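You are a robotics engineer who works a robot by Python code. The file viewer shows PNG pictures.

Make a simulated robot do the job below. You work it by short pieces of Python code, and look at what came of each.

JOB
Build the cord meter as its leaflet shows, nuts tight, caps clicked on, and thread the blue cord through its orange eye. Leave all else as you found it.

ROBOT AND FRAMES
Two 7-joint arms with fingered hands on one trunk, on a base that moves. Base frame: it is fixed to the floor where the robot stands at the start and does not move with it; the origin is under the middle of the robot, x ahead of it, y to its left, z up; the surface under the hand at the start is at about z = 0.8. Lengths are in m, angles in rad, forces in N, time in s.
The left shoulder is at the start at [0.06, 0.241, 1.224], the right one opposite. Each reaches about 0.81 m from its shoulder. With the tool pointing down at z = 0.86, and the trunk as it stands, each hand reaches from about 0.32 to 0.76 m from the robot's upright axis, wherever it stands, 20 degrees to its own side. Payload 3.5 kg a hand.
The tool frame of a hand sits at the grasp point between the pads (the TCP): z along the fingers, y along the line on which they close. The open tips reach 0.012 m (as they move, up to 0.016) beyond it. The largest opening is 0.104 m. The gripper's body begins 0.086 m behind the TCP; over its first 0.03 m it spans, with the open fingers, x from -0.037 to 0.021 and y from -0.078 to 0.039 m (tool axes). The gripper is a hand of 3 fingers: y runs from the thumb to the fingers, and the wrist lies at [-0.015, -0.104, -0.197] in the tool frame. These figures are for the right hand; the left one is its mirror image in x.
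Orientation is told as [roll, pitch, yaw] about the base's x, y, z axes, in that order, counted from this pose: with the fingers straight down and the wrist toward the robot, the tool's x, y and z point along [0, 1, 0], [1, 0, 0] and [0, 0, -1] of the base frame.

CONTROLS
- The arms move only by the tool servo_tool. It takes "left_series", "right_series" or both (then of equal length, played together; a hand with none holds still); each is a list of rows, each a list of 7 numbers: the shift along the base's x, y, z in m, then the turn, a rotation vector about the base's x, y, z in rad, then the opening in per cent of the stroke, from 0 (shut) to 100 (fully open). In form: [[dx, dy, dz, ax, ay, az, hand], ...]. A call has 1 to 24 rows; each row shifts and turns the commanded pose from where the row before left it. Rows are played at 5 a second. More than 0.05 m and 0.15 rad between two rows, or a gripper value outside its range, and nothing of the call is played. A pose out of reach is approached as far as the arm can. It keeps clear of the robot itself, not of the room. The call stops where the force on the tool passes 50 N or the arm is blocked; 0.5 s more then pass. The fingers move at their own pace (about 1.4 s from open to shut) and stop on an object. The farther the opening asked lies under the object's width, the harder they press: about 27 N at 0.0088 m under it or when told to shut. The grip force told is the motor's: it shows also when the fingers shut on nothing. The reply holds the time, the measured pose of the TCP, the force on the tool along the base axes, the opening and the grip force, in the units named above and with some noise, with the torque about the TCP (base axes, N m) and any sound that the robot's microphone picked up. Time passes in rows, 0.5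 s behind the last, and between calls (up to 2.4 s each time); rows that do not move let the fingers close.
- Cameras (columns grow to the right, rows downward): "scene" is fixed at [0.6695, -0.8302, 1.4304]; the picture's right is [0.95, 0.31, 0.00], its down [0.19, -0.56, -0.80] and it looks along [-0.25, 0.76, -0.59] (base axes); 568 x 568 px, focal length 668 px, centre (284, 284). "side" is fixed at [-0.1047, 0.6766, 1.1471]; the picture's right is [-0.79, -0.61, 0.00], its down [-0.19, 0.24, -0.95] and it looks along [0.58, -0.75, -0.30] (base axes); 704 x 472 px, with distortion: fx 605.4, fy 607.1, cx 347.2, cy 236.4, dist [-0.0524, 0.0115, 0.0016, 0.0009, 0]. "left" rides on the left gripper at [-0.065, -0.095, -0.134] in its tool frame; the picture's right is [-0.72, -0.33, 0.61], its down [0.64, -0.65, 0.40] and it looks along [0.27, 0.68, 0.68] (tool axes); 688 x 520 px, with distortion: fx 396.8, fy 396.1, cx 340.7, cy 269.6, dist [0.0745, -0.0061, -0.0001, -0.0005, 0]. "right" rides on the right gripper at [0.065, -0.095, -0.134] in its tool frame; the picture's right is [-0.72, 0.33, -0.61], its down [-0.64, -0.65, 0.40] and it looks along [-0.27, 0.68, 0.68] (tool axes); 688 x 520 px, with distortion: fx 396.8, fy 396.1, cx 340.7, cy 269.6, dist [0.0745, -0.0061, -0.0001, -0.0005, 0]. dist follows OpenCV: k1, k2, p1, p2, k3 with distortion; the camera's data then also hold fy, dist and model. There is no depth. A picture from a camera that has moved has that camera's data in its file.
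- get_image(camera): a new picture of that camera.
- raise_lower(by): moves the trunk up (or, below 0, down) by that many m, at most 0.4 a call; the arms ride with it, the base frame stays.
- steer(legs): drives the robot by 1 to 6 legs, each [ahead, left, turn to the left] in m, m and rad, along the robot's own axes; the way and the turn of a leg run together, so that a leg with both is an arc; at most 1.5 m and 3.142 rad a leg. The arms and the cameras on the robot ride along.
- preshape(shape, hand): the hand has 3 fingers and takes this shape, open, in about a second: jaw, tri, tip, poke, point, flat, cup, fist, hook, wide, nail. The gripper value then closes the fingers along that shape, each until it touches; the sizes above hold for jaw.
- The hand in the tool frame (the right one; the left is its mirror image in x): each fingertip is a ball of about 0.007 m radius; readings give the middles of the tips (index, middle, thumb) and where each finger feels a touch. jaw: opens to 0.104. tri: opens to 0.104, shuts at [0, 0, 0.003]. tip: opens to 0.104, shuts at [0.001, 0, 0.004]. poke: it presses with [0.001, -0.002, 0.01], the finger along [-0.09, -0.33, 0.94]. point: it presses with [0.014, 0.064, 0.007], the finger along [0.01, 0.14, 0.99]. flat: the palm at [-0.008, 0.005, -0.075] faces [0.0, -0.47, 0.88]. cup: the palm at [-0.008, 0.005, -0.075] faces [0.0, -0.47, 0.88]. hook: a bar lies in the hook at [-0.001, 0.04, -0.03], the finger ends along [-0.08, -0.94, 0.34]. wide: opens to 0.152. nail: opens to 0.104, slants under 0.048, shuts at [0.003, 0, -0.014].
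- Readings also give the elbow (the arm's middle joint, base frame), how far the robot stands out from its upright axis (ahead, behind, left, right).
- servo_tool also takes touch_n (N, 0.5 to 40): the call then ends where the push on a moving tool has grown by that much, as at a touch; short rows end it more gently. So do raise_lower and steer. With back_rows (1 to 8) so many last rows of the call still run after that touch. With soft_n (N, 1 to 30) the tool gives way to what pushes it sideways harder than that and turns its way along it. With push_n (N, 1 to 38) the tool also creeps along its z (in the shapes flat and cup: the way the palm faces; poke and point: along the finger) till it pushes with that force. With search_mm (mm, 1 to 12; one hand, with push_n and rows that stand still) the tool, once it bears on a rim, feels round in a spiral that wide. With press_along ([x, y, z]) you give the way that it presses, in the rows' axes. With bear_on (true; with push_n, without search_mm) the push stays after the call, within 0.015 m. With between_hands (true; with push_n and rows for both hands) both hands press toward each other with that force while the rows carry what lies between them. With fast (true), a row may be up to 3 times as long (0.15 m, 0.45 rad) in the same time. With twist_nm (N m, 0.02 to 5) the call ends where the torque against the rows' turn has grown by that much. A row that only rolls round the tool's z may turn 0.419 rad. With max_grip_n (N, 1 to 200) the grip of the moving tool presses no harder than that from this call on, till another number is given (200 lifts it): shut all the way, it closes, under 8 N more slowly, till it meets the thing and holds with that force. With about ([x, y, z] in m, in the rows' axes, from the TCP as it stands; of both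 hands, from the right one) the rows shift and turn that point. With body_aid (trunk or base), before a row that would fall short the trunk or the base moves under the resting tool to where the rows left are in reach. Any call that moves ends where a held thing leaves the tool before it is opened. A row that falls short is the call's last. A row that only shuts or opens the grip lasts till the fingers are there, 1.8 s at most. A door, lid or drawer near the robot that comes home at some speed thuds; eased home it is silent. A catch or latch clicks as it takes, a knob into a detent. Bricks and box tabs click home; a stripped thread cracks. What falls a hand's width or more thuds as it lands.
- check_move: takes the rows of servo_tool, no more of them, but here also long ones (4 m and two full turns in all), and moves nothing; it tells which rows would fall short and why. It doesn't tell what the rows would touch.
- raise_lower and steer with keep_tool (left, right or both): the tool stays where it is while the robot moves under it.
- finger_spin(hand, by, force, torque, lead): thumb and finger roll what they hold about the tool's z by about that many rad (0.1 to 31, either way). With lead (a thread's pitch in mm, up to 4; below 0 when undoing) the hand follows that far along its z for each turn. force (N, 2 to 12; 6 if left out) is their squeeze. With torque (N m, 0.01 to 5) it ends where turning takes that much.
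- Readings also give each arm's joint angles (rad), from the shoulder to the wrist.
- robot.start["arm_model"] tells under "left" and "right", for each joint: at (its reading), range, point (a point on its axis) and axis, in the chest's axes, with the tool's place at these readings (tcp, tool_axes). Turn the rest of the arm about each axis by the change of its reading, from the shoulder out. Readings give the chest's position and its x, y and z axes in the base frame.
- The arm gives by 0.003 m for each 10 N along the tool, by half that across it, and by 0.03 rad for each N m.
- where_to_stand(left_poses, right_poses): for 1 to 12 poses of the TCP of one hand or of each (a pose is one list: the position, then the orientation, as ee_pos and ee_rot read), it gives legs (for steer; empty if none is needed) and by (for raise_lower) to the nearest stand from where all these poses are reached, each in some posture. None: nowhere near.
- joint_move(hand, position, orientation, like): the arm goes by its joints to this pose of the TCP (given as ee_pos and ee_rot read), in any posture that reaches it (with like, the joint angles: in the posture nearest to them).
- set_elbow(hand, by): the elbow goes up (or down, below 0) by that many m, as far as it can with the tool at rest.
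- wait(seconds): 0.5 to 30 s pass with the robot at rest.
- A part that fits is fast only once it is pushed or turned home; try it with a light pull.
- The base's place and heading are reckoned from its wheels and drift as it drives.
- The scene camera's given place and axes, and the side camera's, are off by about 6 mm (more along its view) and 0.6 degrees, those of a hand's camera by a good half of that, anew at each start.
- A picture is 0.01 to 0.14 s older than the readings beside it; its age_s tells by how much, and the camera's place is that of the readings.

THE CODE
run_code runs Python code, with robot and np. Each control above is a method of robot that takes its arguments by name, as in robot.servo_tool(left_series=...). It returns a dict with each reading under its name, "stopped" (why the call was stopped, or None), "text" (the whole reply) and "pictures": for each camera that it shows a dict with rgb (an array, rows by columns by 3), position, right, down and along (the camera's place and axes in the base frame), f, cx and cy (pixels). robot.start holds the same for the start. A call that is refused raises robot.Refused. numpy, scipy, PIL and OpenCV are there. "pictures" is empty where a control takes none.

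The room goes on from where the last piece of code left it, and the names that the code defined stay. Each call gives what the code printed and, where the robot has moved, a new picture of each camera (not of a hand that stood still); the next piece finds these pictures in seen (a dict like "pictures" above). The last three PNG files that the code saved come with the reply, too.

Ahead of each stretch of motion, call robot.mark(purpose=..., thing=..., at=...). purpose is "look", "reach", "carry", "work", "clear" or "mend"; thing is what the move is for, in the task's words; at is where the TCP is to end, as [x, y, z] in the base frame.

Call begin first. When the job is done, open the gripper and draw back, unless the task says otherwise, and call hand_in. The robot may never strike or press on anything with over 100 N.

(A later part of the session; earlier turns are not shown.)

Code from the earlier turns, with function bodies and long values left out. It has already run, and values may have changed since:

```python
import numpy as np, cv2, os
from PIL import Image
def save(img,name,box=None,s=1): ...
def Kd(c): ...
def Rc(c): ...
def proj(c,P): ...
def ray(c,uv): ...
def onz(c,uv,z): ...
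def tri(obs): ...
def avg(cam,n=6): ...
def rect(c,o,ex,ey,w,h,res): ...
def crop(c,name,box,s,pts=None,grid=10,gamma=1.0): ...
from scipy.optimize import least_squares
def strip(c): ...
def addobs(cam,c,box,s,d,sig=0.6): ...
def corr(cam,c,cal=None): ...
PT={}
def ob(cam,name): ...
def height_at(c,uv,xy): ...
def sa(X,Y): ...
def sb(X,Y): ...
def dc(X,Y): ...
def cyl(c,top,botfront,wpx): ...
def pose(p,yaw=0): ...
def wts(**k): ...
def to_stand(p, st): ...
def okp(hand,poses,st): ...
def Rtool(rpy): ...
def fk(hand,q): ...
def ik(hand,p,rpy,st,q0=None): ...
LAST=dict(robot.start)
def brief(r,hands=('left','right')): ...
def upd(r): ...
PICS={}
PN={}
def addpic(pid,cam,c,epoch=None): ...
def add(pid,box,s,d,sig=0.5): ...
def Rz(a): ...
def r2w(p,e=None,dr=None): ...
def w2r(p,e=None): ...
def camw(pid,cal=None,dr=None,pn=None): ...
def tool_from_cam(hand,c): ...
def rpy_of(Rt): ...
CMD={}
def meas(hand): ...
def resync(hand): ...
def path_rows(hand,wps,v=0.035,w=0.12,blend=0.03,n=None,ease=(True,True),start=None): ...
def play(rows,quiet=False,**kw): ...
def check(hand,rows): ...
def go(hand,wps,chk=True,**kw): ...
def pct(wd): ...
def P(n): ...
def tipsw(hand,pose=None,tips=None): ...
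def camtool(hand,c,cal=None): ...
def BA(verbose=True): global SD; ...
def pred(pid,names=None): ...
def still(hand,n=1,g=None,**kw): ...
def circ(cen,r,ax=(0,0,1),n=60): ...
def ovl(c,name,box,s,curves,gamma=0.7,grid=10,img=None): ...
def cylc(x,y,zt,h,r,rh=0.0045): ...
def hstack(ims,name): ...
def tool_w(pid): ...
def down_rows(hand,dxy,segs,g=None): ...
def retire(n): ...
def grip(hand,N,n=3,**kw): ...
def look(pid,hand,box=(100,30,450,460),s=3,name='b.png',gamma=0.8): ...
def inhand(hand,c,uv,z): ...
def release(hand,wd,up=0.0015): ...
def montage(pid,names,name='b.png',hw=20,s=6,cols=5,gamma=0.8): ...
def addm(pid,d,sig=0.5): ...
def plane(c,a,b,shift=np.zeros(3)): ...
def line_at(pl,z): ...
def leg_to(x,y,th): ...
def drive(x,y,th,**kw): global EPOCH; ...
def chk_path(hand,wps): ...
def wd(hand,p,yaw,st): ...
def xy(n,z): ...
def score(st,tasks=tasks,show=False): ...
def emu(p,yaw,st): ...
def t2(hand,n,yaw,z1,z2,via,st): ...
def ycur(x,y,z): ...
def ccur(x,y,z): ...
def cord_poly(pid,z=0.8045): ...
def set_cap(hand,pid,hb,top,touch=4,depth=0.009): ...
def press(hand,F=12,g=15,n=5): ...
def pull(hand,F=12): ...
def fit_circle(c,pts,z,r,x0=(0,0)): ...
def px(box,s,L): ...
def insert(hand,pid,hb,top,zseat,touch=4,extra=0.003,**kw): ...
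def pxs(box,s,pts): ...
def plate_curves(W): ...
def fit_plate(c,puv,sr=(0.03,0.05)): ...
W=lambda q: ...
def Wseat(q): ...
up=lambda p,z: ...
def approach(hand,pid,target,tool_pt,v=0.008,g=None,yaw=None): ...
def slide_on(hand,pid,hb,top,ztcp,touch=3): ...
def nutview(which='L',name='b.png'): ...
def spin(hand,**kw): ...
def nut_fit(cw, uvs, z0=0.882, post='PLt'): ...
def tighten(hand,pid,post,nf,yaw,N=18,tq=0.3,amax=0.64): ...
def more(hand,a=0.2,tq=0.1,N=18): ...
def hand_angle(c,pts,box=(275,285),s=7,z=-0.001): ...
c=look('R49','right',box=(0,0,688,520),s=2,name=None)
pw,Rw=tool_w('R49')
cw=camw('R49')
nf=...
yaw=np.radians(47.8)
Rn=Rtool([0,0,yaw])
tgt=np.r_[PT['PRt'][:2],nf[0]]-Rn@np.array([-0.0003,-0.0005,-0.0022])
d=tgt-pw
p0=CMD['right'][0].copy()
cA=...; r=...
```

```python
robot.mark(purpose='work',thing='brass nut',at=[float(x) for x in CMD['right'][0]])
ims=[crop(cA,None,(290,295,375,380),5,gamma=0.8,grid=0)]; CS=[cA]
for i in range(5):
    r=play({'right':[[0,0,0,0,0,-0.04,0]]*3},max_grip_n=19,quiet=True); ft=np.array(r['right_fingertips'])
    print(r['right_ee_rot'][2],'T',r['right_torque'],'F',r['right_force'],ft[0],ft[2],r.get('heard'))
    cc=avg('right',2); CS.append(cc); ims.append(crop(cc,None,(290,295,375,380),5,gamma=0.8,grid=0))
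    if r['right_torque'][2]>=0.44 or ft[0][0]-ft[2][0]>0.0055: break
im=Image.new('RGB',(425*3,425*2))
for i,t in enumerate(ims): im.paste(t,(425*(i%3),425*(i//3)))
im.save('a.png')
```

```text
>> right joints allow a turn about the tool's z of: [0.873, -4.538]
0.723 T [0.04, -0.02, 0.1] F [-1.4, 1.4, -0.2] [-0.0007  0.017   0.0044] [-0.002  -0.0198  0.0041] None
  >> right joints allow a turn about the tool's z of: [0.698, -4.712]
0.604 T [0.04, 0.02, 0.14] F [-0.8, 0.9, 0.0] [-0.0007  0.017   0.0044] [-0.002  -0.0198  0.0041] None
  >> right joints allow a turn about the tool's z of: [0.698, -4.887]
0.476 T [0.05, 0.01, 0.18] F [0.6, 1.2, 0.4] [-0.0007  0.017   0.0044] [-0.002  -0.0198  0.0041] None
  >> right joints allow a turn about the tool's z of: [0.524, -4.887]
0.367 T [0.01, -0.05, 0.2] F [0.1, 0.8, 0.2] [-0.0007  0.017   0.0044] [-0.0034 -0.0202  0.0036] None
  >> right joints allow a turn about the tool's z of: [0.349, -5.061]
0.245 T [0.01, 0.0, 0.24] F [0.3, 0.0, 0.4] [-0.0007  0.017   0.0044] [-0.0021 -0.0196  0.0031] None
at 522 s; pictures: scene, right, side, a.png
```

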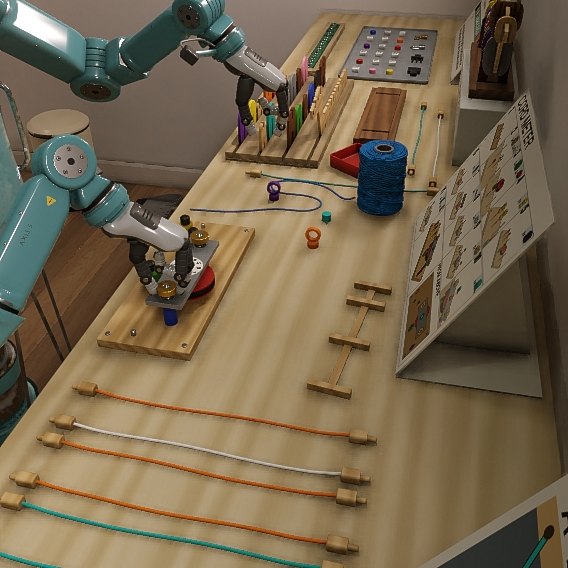

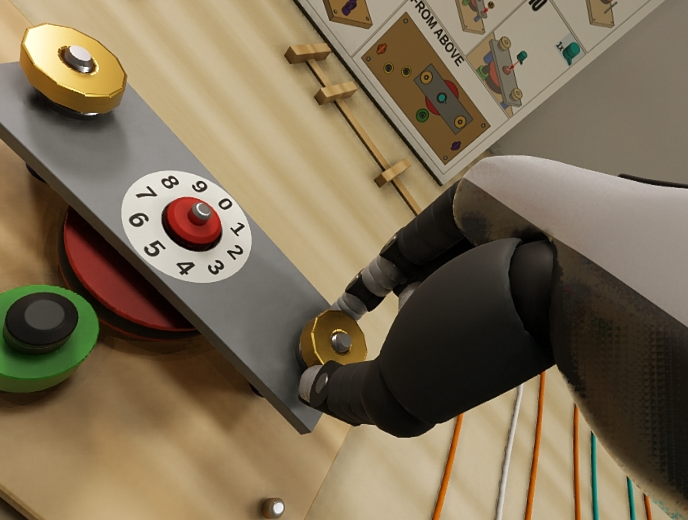

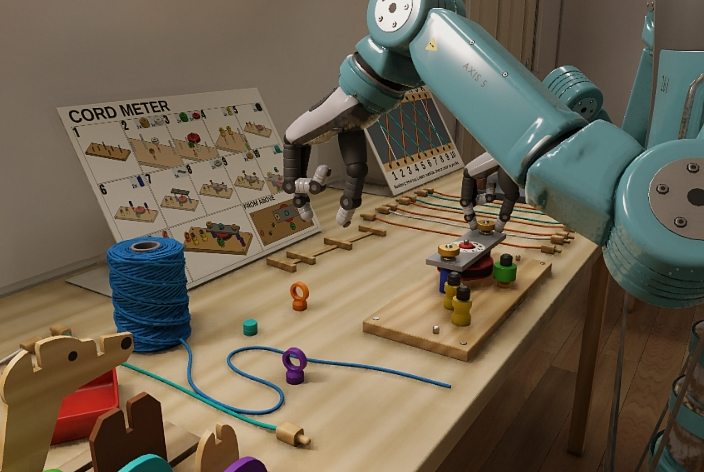

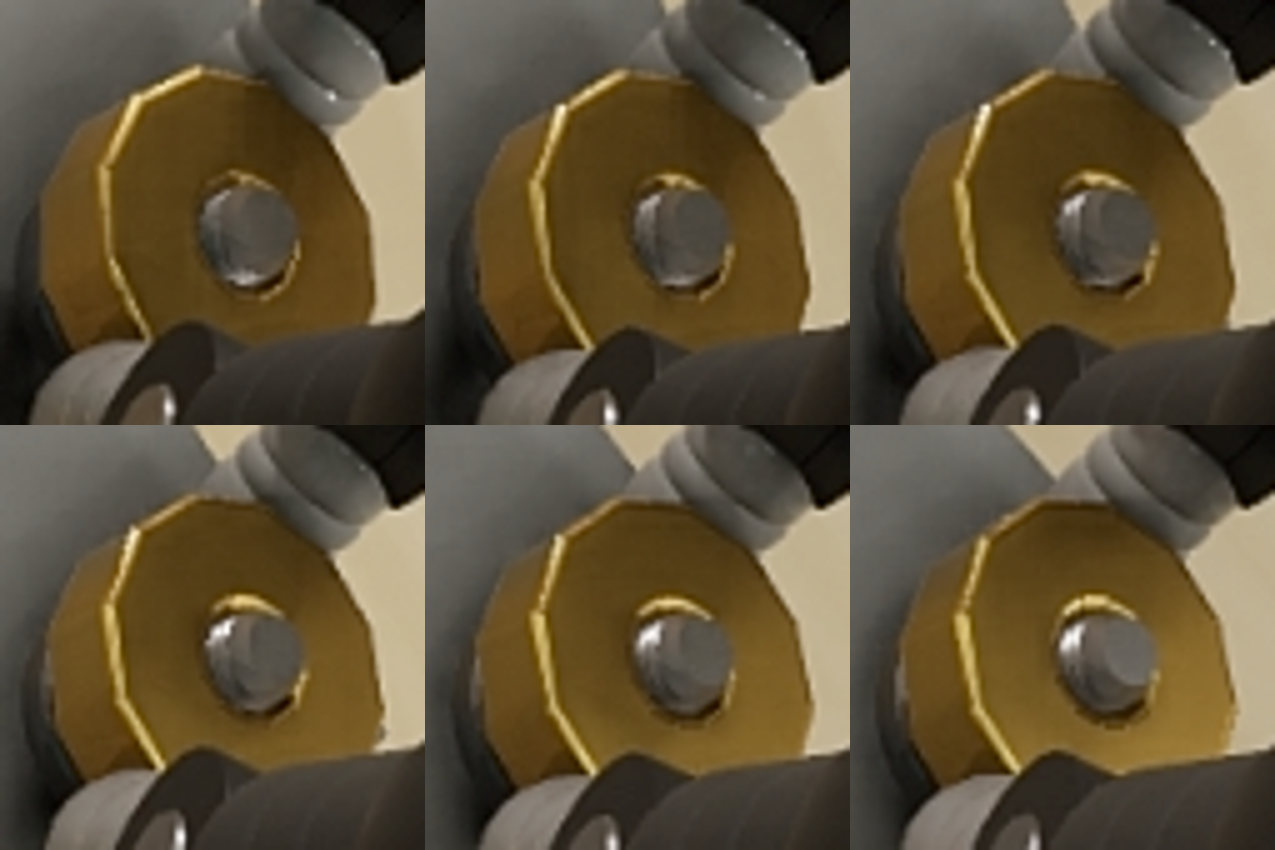

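```python
def tool_angle(c,pts,box,s,z=-0.002):
    V=onz(camtool('right',c),pxs(box,s,pts),z)[:,:2]; s_=least_squares(lambda v:np.linalg.norm(V-v,axis=1)-0.0145,[0,0]); q=V-s_.x
    a=np.angle(np.mean(np.exp(12j*np.arctan2(q[:,1],q[:,0]))))/12; return s_.x,np.degrees(a)%30
ctr,ta=tool_angle(CS[-1],[(190,72),(135,112),(113,190),(127,280),(372,195),(386,288)],(290,295),5); print(ctr,ta)
back=np.radians(30+15-ta); print(back)
r=play({'right':[[0,0,0,0,0,0.03,pct(0.033)],[0,0,0,0,0,0.06,pct(0.039)]]+[[0,0,0,0,0,(back-0.09)/5,pct(0.039)]]*5},quiet=True); print(r['right_ee_rot'],r.get('right_touch'),r['right_fingertips'])
r=grip('right',18,n=3)
def twist_steps(n,stop=0.43,N=19,k=3):
    cA=avg('right',2); ims=[crop(cA,None,(290,295,375,380),4,gamma=0.8,grid=0)]; CS=[cA]
    for i in range(n):
        r=play({'right':[[0,0,0,0,0,-0.04,0]]*k},max_grip_n=N,quiet=True); ft=np.array(r['right_fingertips'])
        print(r['right_ee_rot'][2],'T',r['right_torque'],'F',r['right_force'],ft[0],ft[2],r.get('heard'))
        cc=avg('right',2); CS.append(cc); ims.append(crop(cc,None,(290,295,375,380),4,gamma=0.8,grid=0))
        if r['right_torque'][2]>=stop or ft[0][0]-ft[2][0]>0.0055 or ft[2][2]<0.001: break
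    im=Image.new('RGB',(340*4,340*2))
    for i,t in enumerate(ims): im.paste(t,(340*(i%4),340*(i//4)))
    im.save('a.png'); return CS
ft=np.array(r['right_fingertips'])
if abs(ft[0][0])<0.003 and abs(ft[2][0])<0.003: CS=twist_steps(7)
```

```text
[-0.0008 -0.0006] 7.6766082085340885
0.651416074772905
  >> right joints allow a turn about the tool's z of: [1.047, -4.363]
[0.0, 0.002, 0.889] None [[-0.0001, 0.0263, 0.0053], [-0.0092, -0.0033, -0.0485], [-0.0005, -0.0273, 0.0031]]
right t=525.8 cmd [ 0.2776 -0.1626  0.8799] cam [ 0.2779 -0.1625  0.8802] ee [ 0.2776 -0.1631  0.8786] rpy [ 0.    -0.001  0.884] F [-0.5, 0.6, -0.4] T [0.0, 0.02, -0.05] w 0.0217 gf 8.6
  >> right joints allow a turn about the tool's z of: [1.047, -4.363]
[[0.0006, 0.0182, 0.0049], [-0.0082, -0.0033, -0.0561], [0.0, -0.0221, 0.0029]] [[-0.0005, 0.0136, 0.0038], None, [-0.0002, -0.0159, 0.0029]]
  >> right joints allow a turn about the tool's z of: [0.873, -4.538]
0.769 T [0.02, -0.03, -0.02] F [1.0, 0.3, -0.2] [-0.0005  0.0167  0.0041] [-0.0014 -0.0212  0.003 ] None
  >> right joints allow a turn about the tool's z of: [0.873, -4.712]
0.652 T [-0.03, 0.0, 0.04] F [0.3, 1.8, 0.1] [0.0005 0.0162 0.0036] [-0.002  -0.021   0.0026] None
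  >> right joints allow a turn about the tool's z of: [0.698, -4.712]
0.534 T [0.03, 0.0, 0.09] F [1.8, 0.6, 0.3] [0.0018 0.0159 0.0043] [-0.0032 -0.021   0.0034] None
  >> right joints allow a turn about the tool's z of: [0.524, -4.887]
0.41 T [0.02, -0.07, 0.2] F [-0.1, 0.3, 0.1] [0.0018 0.0159 0.0043] [-0.0028 -0.0202  0.003 ] None
  >> right joints allow a turn about the tool's z of: [0.524, -5.061]
0.294 T [0.01, -0.02, 0.24] F [0.4, -0.5, -0.3] [0.0032 0.0156 0.0043] [-0.0004 -0.0202  0.0031] None
  >> right joints allow a turn about the tool's z of: [0.349, -5.236]
0.177 T [0.02, -0.09, 0.29] F [1.1, -0.4, -0.8] [0.0032 0.0156 0.0043] [ 0.0005 -0.0195  0.003 ] None
  >> right joints allow a turn about the tool's z of: [0.175, -5.236]
0.059 T [0.0, -0.02, 0.34] F [-0.6, 0.3, -0.2] [0.0032 0.0156 0.0043] [ 0.0005 -0.0195  0.003 ] None
at 533 s; pictures: scene, right, side, a.png
```

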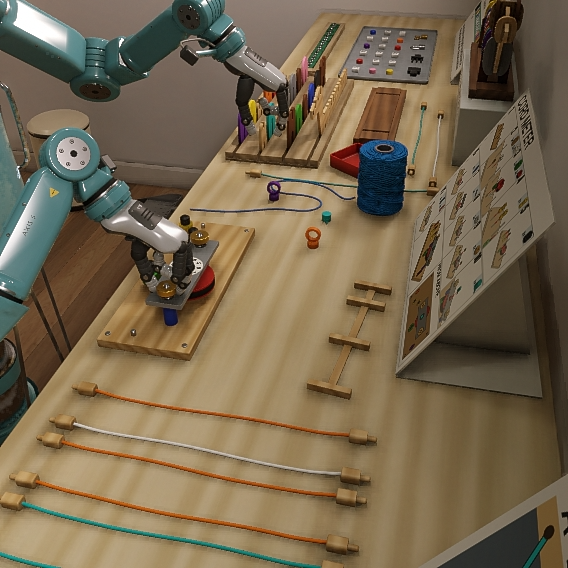

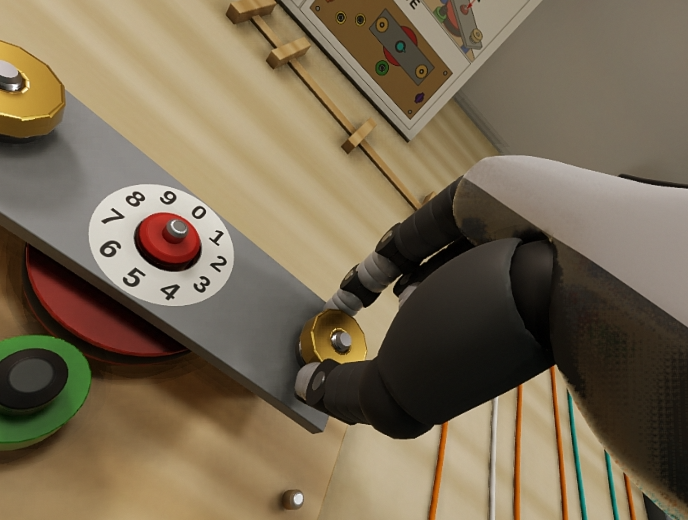

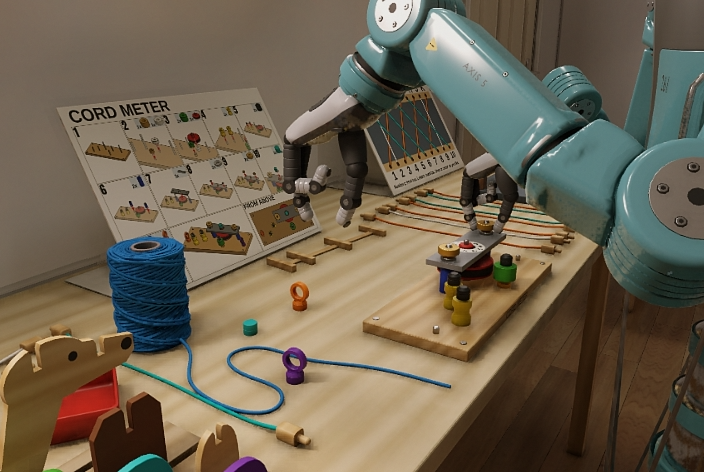

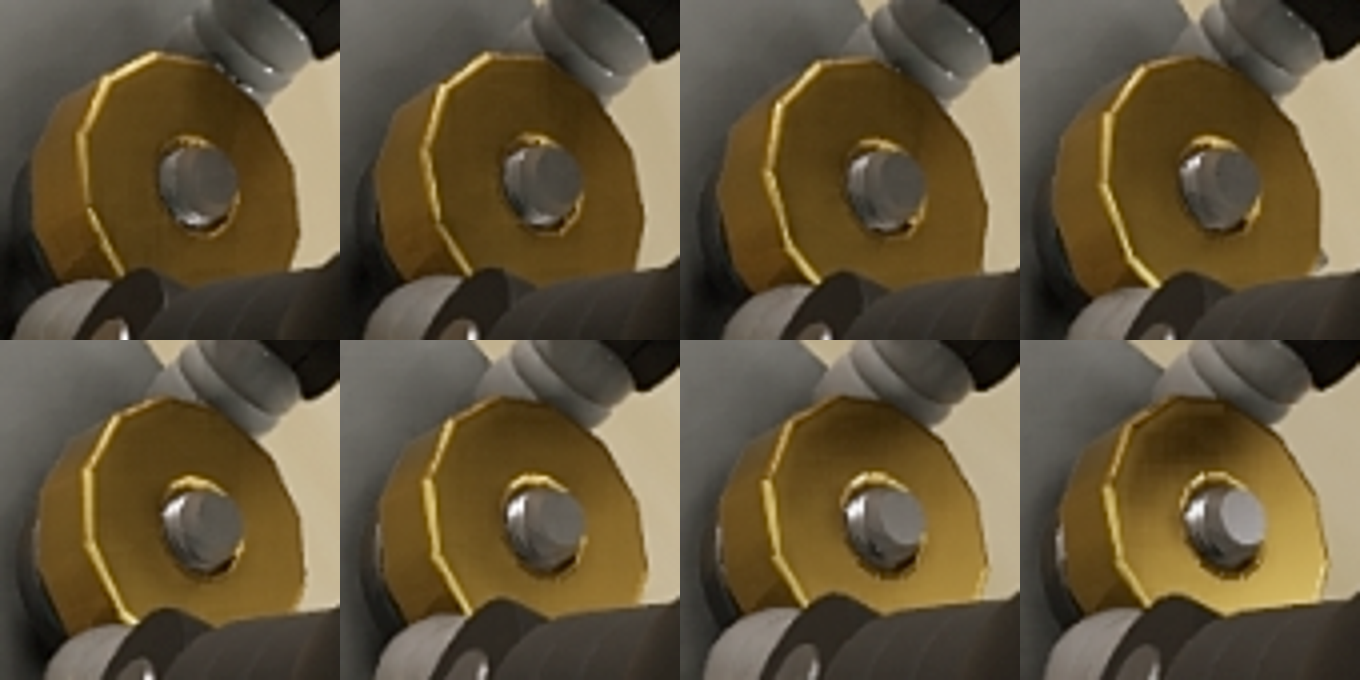

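```python
ctr,ta=tool_angle(CS[-1],[(155,58),(107,85),(88,148),(102,222),(298,160),(308,228)],(290,295),4); print(ctr,ta)
back=np.radians(60+12-ta); print(back)
sh=Rtool([0,0,0.06])@np.r_[ctr-np.array([0,-0.0007]),0]*0.7; print(sh)
r=play({'right':[[0,0,0,0,0,0.03,pct(0.033)],[0,0,0,0,0,0.07,pct(0.038)]]+[[float(sh[0]/8),float(sh[1]/8),0,0,0,(back-0.10)/8,pct(0.038)]]*8},quiet=True); print(r['right_ee_rot'],r.get('right_touch'),r['right_fingertips'])
r=grip('right',20,n=3)
if r['right_grip_force']<18: r=grip('right',20,n=2)
cA=avg('right',3); crop(cA,'b.png',(275,285,385,410),7,gamma=0.8)
```

```text
[-0.0007 -0.0006] 8.797670883066647
1.1030887380195673
[ 0.0001 -0.0005  0.    ]
  >> right joints allow a turn about the tool's z of: [1.222, -4.189]
[0.001, 0.001, 1.151] None [[0.0, 0.0254, 0.0038], [-0.0086, -0.0038, -0.0469], [-0.0001, -0.0273, 0.0036]]
right t=537.2 cmd [ 0.2777 -0.1631  0.8799] cam [ 0.2782 -0.1627  0.8818] ee [ 0.2781 -0.1623  0.8796] rpy [ 0.004 -0.001  1.147] F [0.0, -0.9, -0.1] T [0.0, -0.01, -0.04] w 0.0228 gf 19.6
  >> right joints allow a turn about the tool's z of: [1.222, -4.189]
[[-0.0007, 0.017, 0.0042], [-0.0074, -0.0037, -0.0551], [0.0001, -0.0187, 0.0021]] [[0.0012, 0.0128, 0.0038], None, [0.0004, -0.0141, 0.0021]]
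at 537 s; pictures: scene, right, side, b.png
```

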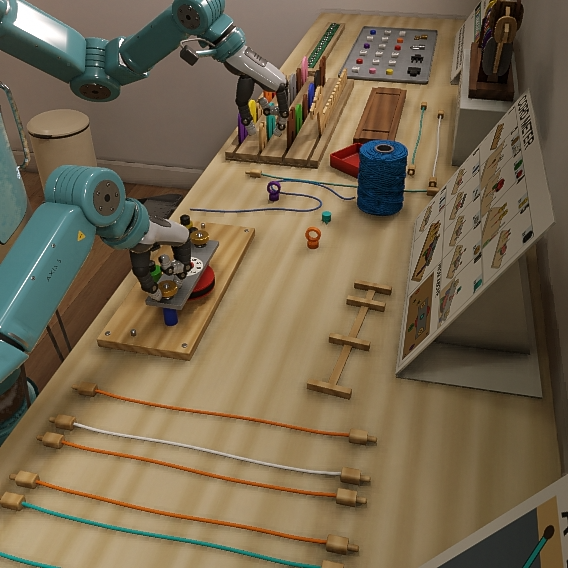

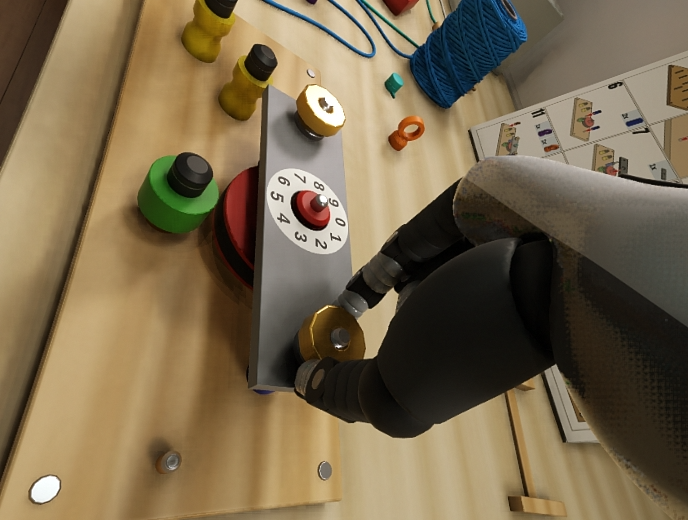

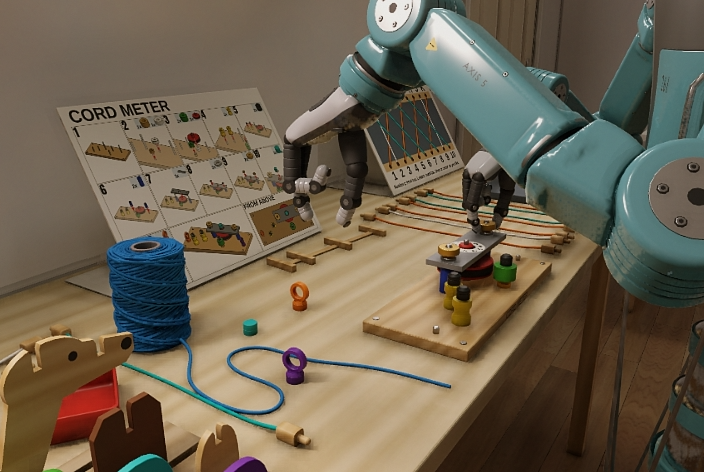

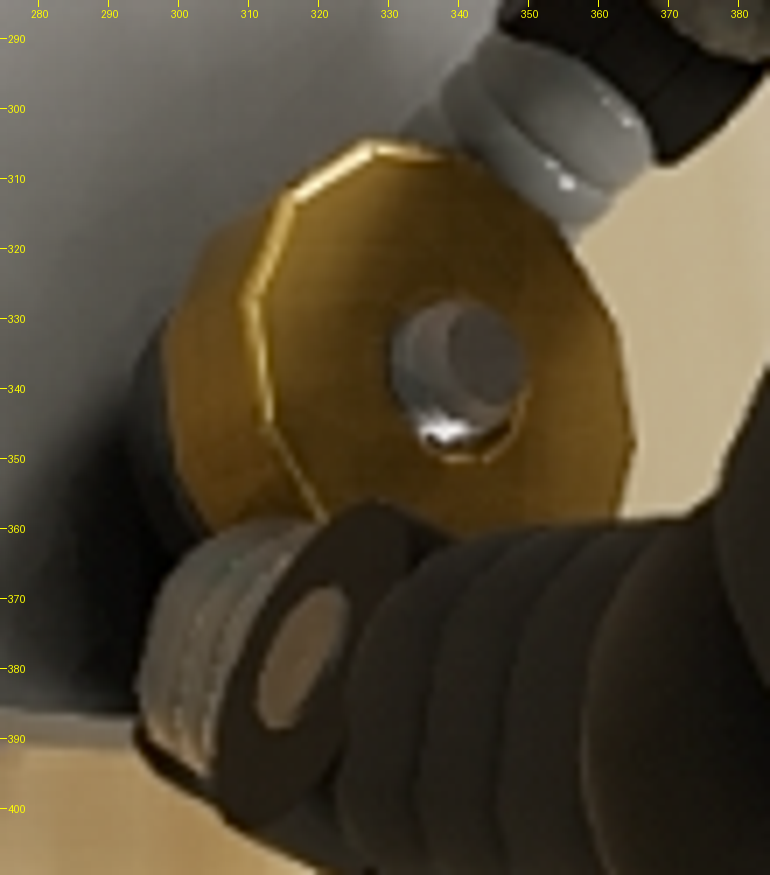

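```python
def twist_steps(n,stop=0.43,N=19,k=3):
    cA=avg('right',2); ims=[crop(cA,None,(290,295,375,380),4,gamma=0.8,grid=0)]; CS=[cA]
    for i in range(n):
        r=play({'right':[[0,0,0,0,0,-0.04,0]]*k},max_grip_n=N,quiet=True); ft=np.array(r['right_fingertips'])
        print(r['right_ee_rot'][2],'T',r['right_torque'],'F',r['right_force'],'gf',r['right_grip_force'],ft[0],ft[2],r.get('heard'))
        cc=avg('right',2); CS.append(cc); ims.append(crop(cc,None,(290,295,375,380),4,gamma=0.8,grid=0))
        if r['right_torque'][2]>=stop or ft[0][0]-ft[2][0]>0.007 or ft[2][2]<0.0008: break
    im=Image.new('RGB',(340*4,340*2))
    for i,t in enumerate(ims): im.paste(t,(340*(i%4),340*(i//4)))
    im.save('a.png'); return CS
CS=twist_steps(6,stop=0.46,N=20,k=4)
```

```text
>> right joints allow a turn about the tool's z of: [1.222, -4.363]
0.995 T [0.01, -0.02, 0.07] F [0.0, 1.0, -0.4] gf 19.6 [0.0011 0.016  0.0048] [-0.0023 -0.0192  0.0018] None
  >> right joints allow a turn about the tool's z of: [1.047, -4.538]
0.841 T [0.02, 0.01, 0.29] F [-2.7, 1.8, 0.2] gf 20.0 [0.0025 0.0168 0.0039] [-0.0032 -0.0184  0.0018] None
  >> right joints allow a turn about the tool's z of: [0.873, -4.712]
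0.681 T [0.02, 0.02, 0.41] F [-0.3, 2.7, 0.2] gf 20.0 [0.0012 0.0171 0.004 ] [-0.0032 -0.0192  0.0029] None
  >> right joints allow a turn about the tool's z of: [0.698, -4.887]
0.509 T [-0.04, -0.02, 0.21] F [3.5, -10.3, 2.2] gf 20.2 [-0.0006  0.0165  0.0041] [ 0.0018 -0.0197  0.0028] None
  >> right joints allow a turn about the tool's z of: [0.524, -5.061]
0.358 T [0.0, -0.04, 0.29] F [1.9, -14.0, -0.3] gf 20.0 [-0.0004  0.0151  0.0039] [ 0.     -0.0173  0.0019] None
  >> right joints allow a turn about the tool's z of: [0.349, -5.061]
0.199 T [0.0, -0.05, 0.35] F [2.5, -11.7, 1.2] gf 19.8 [-0.0004  0.0151  0.0039] [-0.0033 -0.0178  0.0023] None
at 544 s; pictures: scene, right, side, a.png
```

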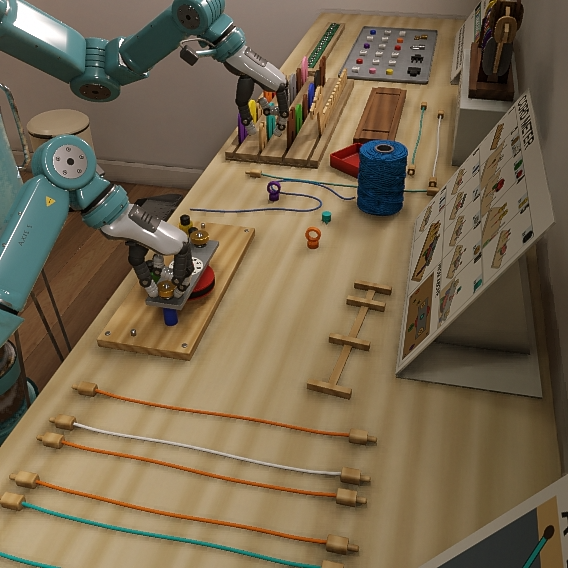

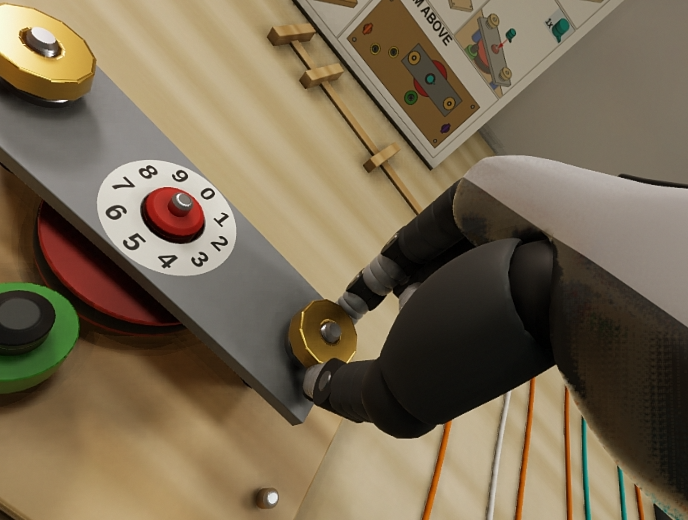

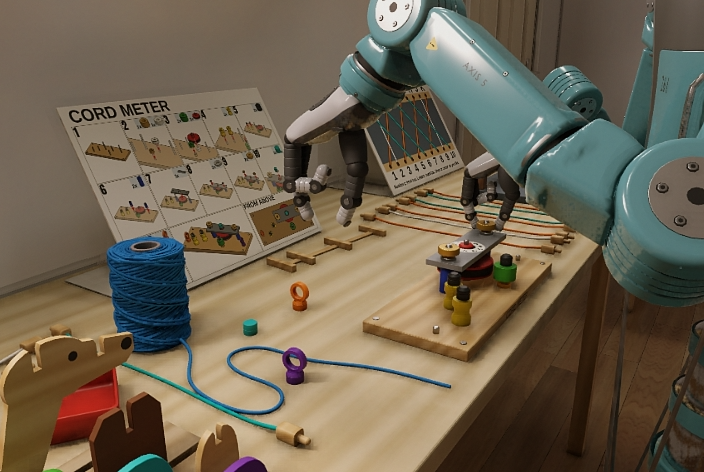

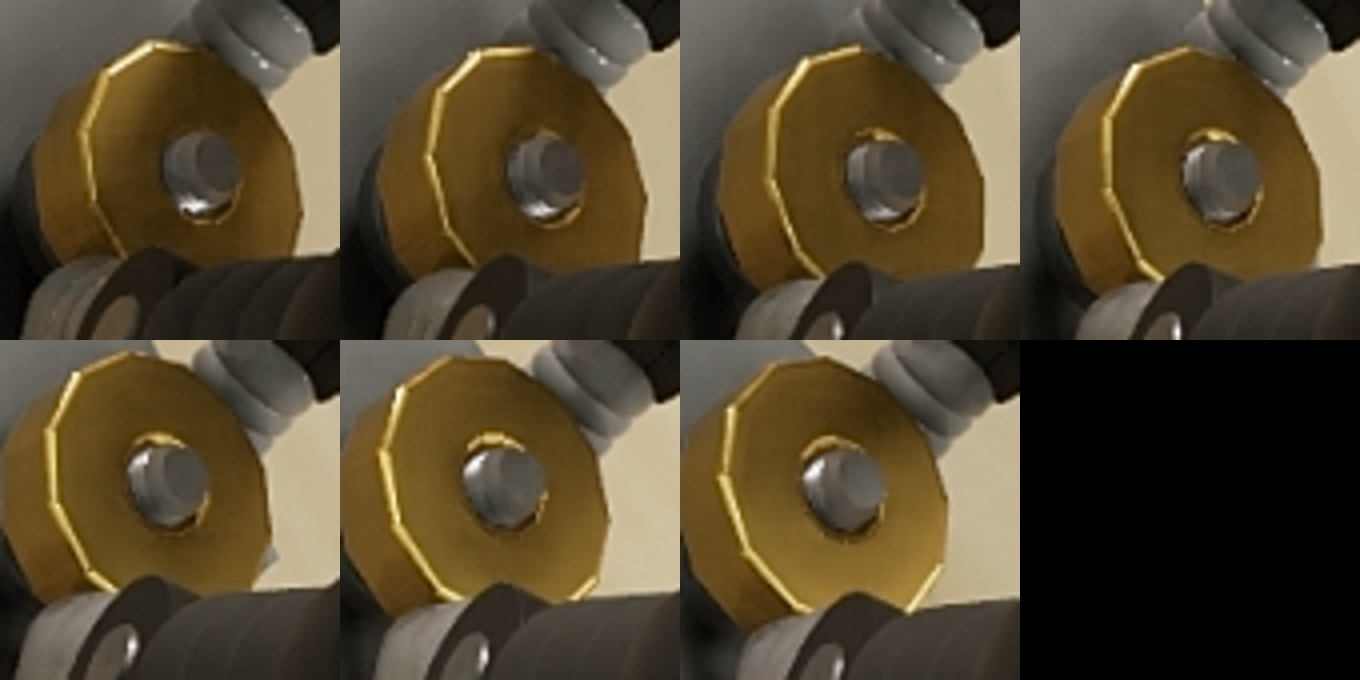

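```python
p0=CMD['right'][0].copy()
robot.mark(purpose='clear',thing='brass nut',at=[0.39,-0.34,0.96])
c0=avg('right',2); y0=LAST['right_ee_rot'][2]
r=play({'right':[[0,0,0,0,0,0,pct(0.032)],[0,0,0,0,0,0,pct(0.041)]]},max_grip_n=10,quiet=True); print(r['right_width'],r.get('right_touch'),r['right_force'],r['right_torque'],r['right_ee_rot'])
c1=avg('right',3); addpic('R50','right',c1)
im=Image.new('RGB',(1540,875)); im.paste(crop(c0,None,(275,285,385,410),7,gamma=0.8),(0,0)); im.paste(crop(c1,None,(275,285,385,410),7,gamma=0.8),(770,0)); im.save('a.png')
if not r.get('right_touch'):
    r=go('right',[(up(p0,0.905),None,None),([0.33,-0.20,0.925],0.4,None),([0.39,-0.34,0.96],1.1,None)],v=0.035,blend=0.014)
c=look('R51','right',box=(0,0,688,520),s=2)
```

```text
>> right joints allow a turn about the tool's z of: [0.349, -5.236]
0.042 None [0.3, 0.4, 0.4] [0.0, -0.04, -0.03] [-0.005, 0.003, 0.199]
NOT RUN: right hand would fall short: row 4, 5, 6, 7, 8, 9, 10 (row 4: joint 4 at its end (1 is at the shoulder); short by 0.01 m and 0.035 rad; another posture of the arm reaches the last pose; with body_aid the robot looks for a place from which the rows are in reach)
{'lBL': [689, 74], 'lBR': [865, 296], 'lTR': [955, 214], 'Gt': [14, 640], 'PLb': [39, 313], 'PLt': [70, 66], 'PRb': [503, 736], 'PRt': [660, 659], 'SPb': [519, 996], 'SPt': [535, 995], 'Wb': [272, 524], 'Wt': [333, 435], 'bFR': [722, 748], 'scFR': [682, 745], 'hub': [356, 397], 'Gc': [19, 626]}
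at 547 s; pictures: scene, right, side, a.png, b.png
```

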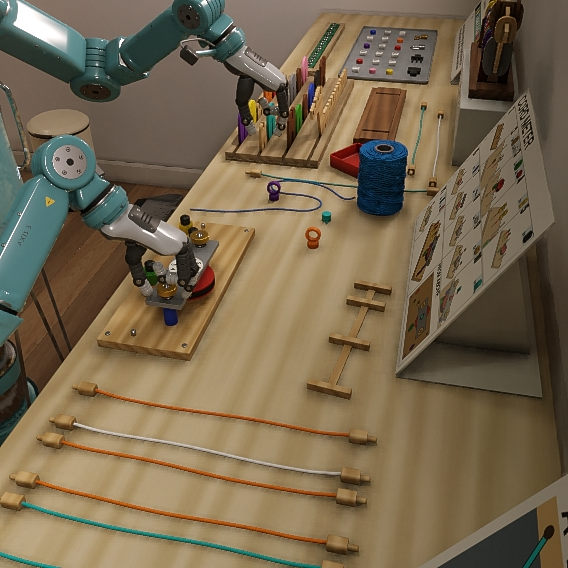

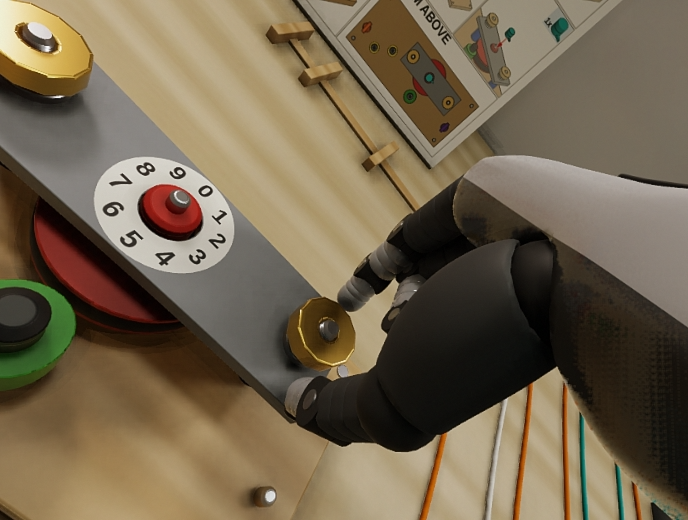

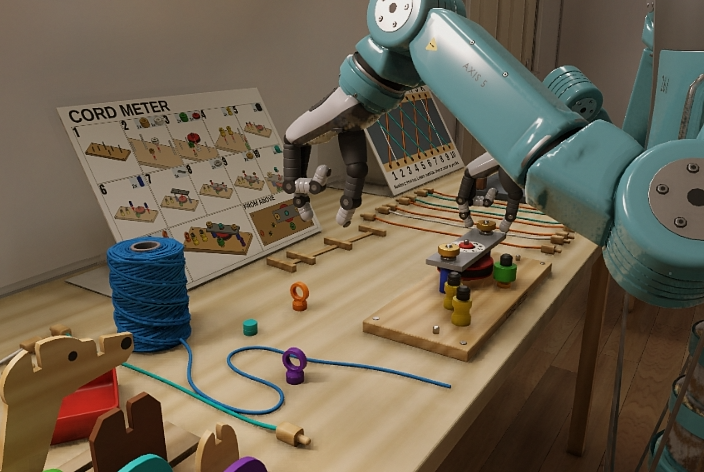

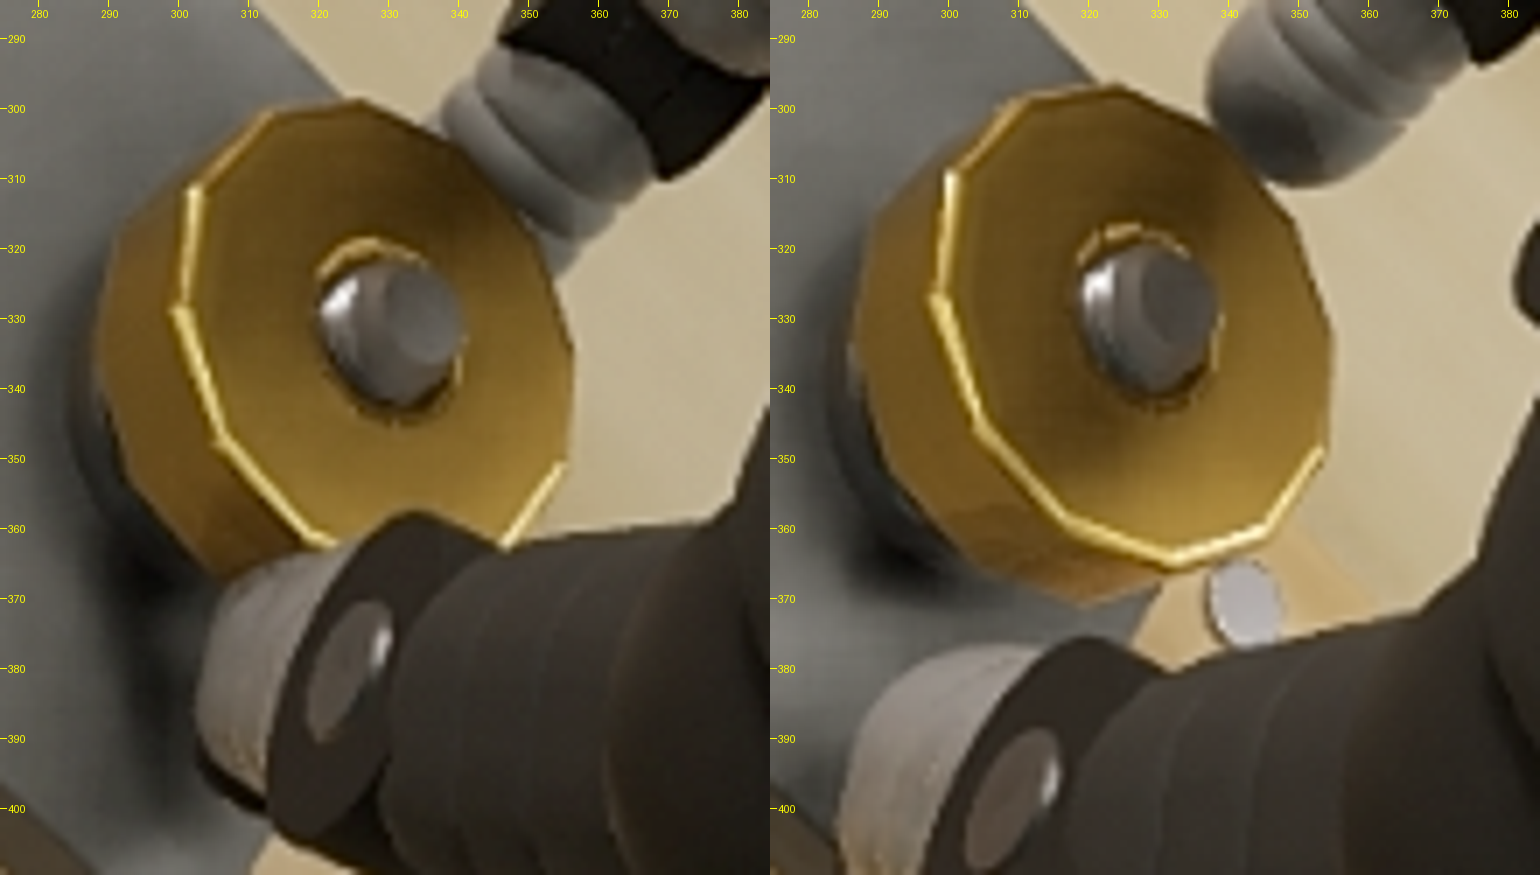

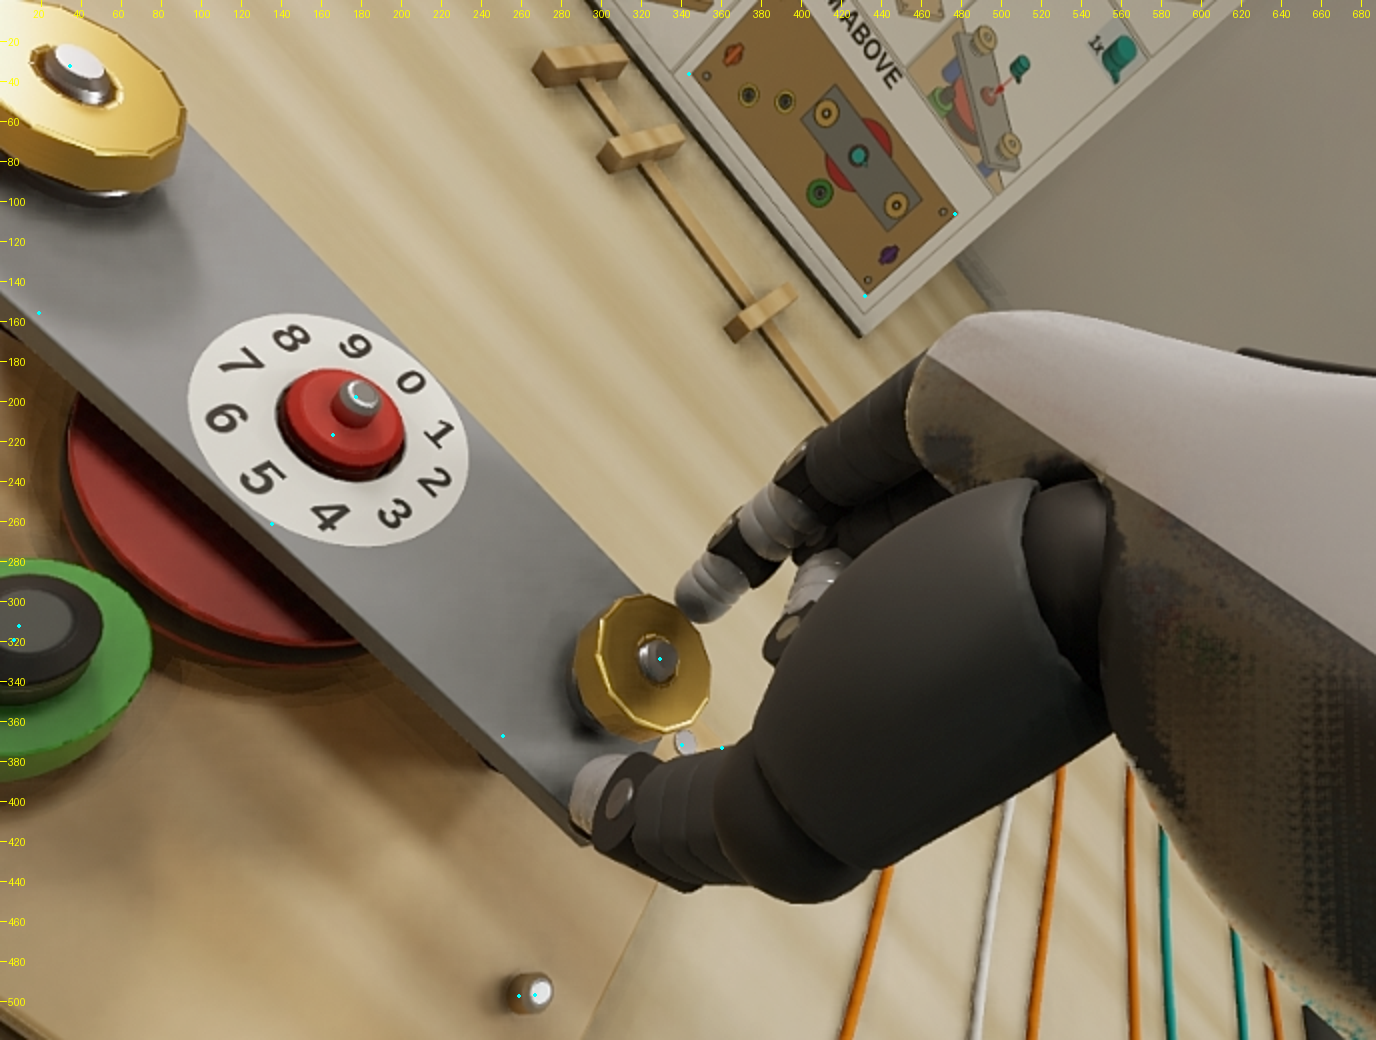

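```python
print(CMD['right'][0],meas('right')[0],LAST['right_ee_pos'],LAST['right_joint angles'])
PICS.pop('R51',None); montage('R50',['SPt','PLt','hub','PRt','lBR','lBL','scFR'],name='c.png',hw=20,s=7,cols=4)
ctr,ta=tool_angle(c1,[(250,98),(346,86),(440,125),(523,220),(563,335),(552,452),(494,531),(403,559),(298,524),(212,428),(170,298),(181,176)],(275,285),7,z=-0.002); print(ctr,ta,(np.degrees(0.199)+90-ta)%30)
pr=P('PRt'); pp=np.array([0.2777,-0.1631,0.8799])
for path in ([(pp,0.5),(pp,0.9),(pp,1.4),(pp,1.9),(pp,1.4)],[(pp,0.2),(pp+[0.003,0,0.022],0.2),([0.33,-0.15,0.915],0.2),([0.42,-0.2,0.93],0.6),([0.42,-0.32,0.95],1.1)]):
    print(chk_path('right',path))
for j in robot.start['arm_model']['right'].get('joints',[]): print(j['range'])
print(robot.start['arm_model']['right'].keys())
```

```text
[ 0.2777 -0.1631  0.8799] [ 0.2801 -0.1705  0.8809] [0.2799, -0.1701, 0.8772] [0.11, 0.234, -0.714, 2.407, -0.396, -1.888, 0.857]
[ 0.0066 -0.0001] 25.88557378350867 15.5162863395947
every row is in reach
every row is in reach
dict_keys(['at', 'range', 'point', 'axis', 'slides', 'tcp', 'tool_axes'])
at 547 s; pictures: scene, side, c.png
```

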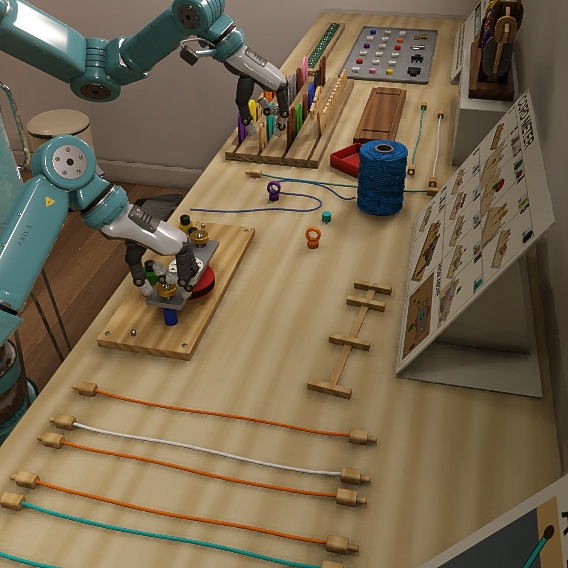

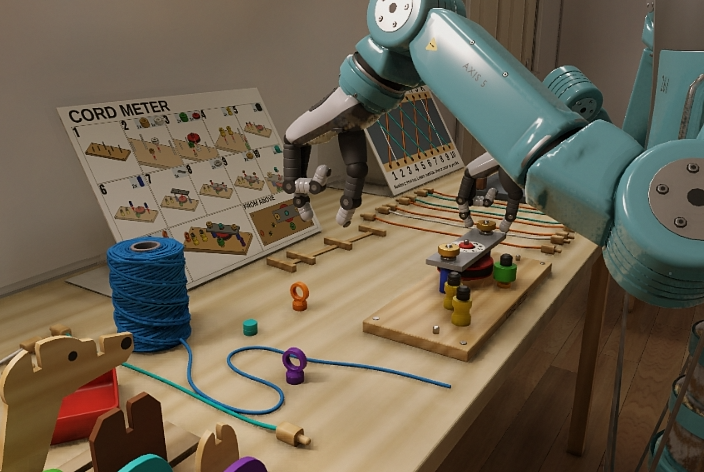

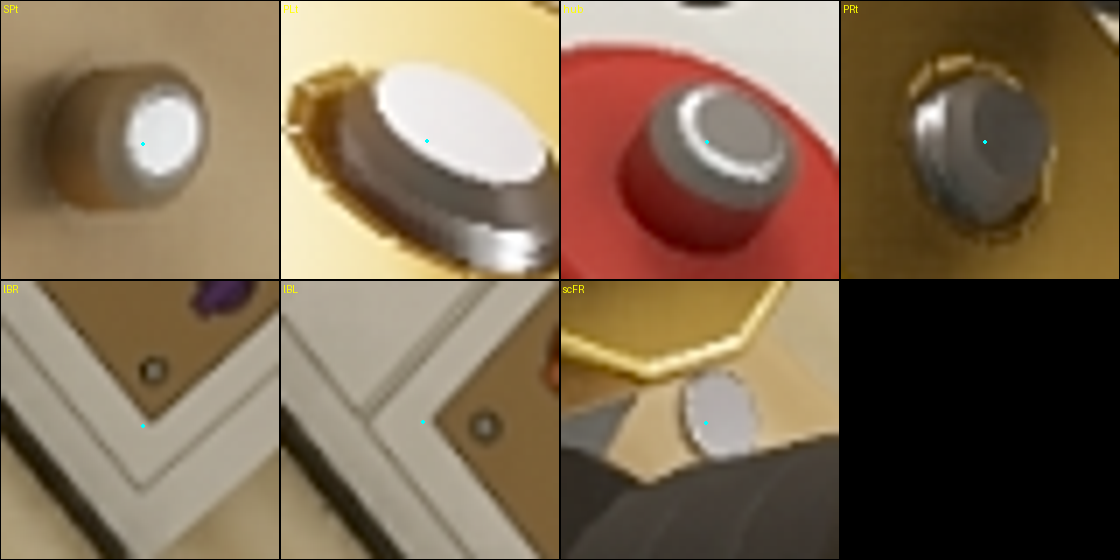

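```python
addm('R50',{'SPt':(163,135),'PLt':(462,123),'hub':(733,128),'PRt':(1011,134),'lBR':(151,421),'lBL':(434,419)}); BA(False)
resync('right'); pw,Rw=tool_w('R50'); yaw=np.radians(120.5); Rn=Rtool([0,0,yaw])
tgt=np.r_[PT['PRt'][:2],0.8821]-Rn@np.array([-0.0003,-0.0005,-0.0022]); d=tgt-pw; p0=CMD['right'][0].copy(); print(d)
robot.mark(purpose='work',thing='brass nut',at=[float(x) for x in p0+d])
r=go('right',[(p0+d+[0.002,0.001,-0.001],0.9,pct(0.052)),(p0+d,yaw,pct(0.041))],v=0.004,w=0.15,blend=0.002)
c=look('R51','right',box=(0,0,688,520),s=2,name=None); crop(c,'a.png',(275,285,385,410),7,gamma=0.8)
montage('R51',['SPt','scNR','hub','PRt','Gc','scNL','PLt'],name='c.png',hw=20,s=7,cols=4); print(LAST['right_fingertips'])
```

```text
[-0.0026  0.0068  0.0002]
right t=549.8 cmd [ 0.2775 -0.1637  0.8811] cam [ 0.2759 -0.1571  0.8793] ee [ 0.2763 -0.1565  0.8786] rpy [ 0.002 -0.001  2.091] F [-0.5, 0.2, -0.3] T [-0.02, 0.0, 0.01] w 0.0435 gf 0.0
  >> right joints allow a turn about the tool's z of: [2.269, -3.142]
{'SOb': [870, 415], 'SOt': [882, 408], 'Y1b': [813, 409], 'Y2b': [806, 481], 'bFL': [977, 558], 'cordend': [860, 320], 'scFL': [959, 548], 'Gb': [599, 481], 'Gt': [671, 421], 'PLb': [789, 573], 'PLt': [935, 496], 'PRb': [514, 763], 'PRt': [675, 690], 'SPb': [276, 692], 'SPt': [287, 683], 'Wb': [691, 640], 'Wt': [785, 593], 'Y1t': [880, 362], 'Y2t': [878, 436], 'teal': [1133, 687], 'bNL': [834, 331], 'scNL': [837, 349], 'scNR': [160, 552], 'bNR': [53, 539], 'purple': [1088, 472], 'orange': [1141, 758], 'hub': [822, 574], 'Gc': [685, 410]}
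[[-0.0006, 0.0279, 0.0042], [-0.0091, -0.0046, -0.0471], [0.0, -0.0286, 0.003]]
at 550 s; pictures: scene, right, side, a.png, c.png
```

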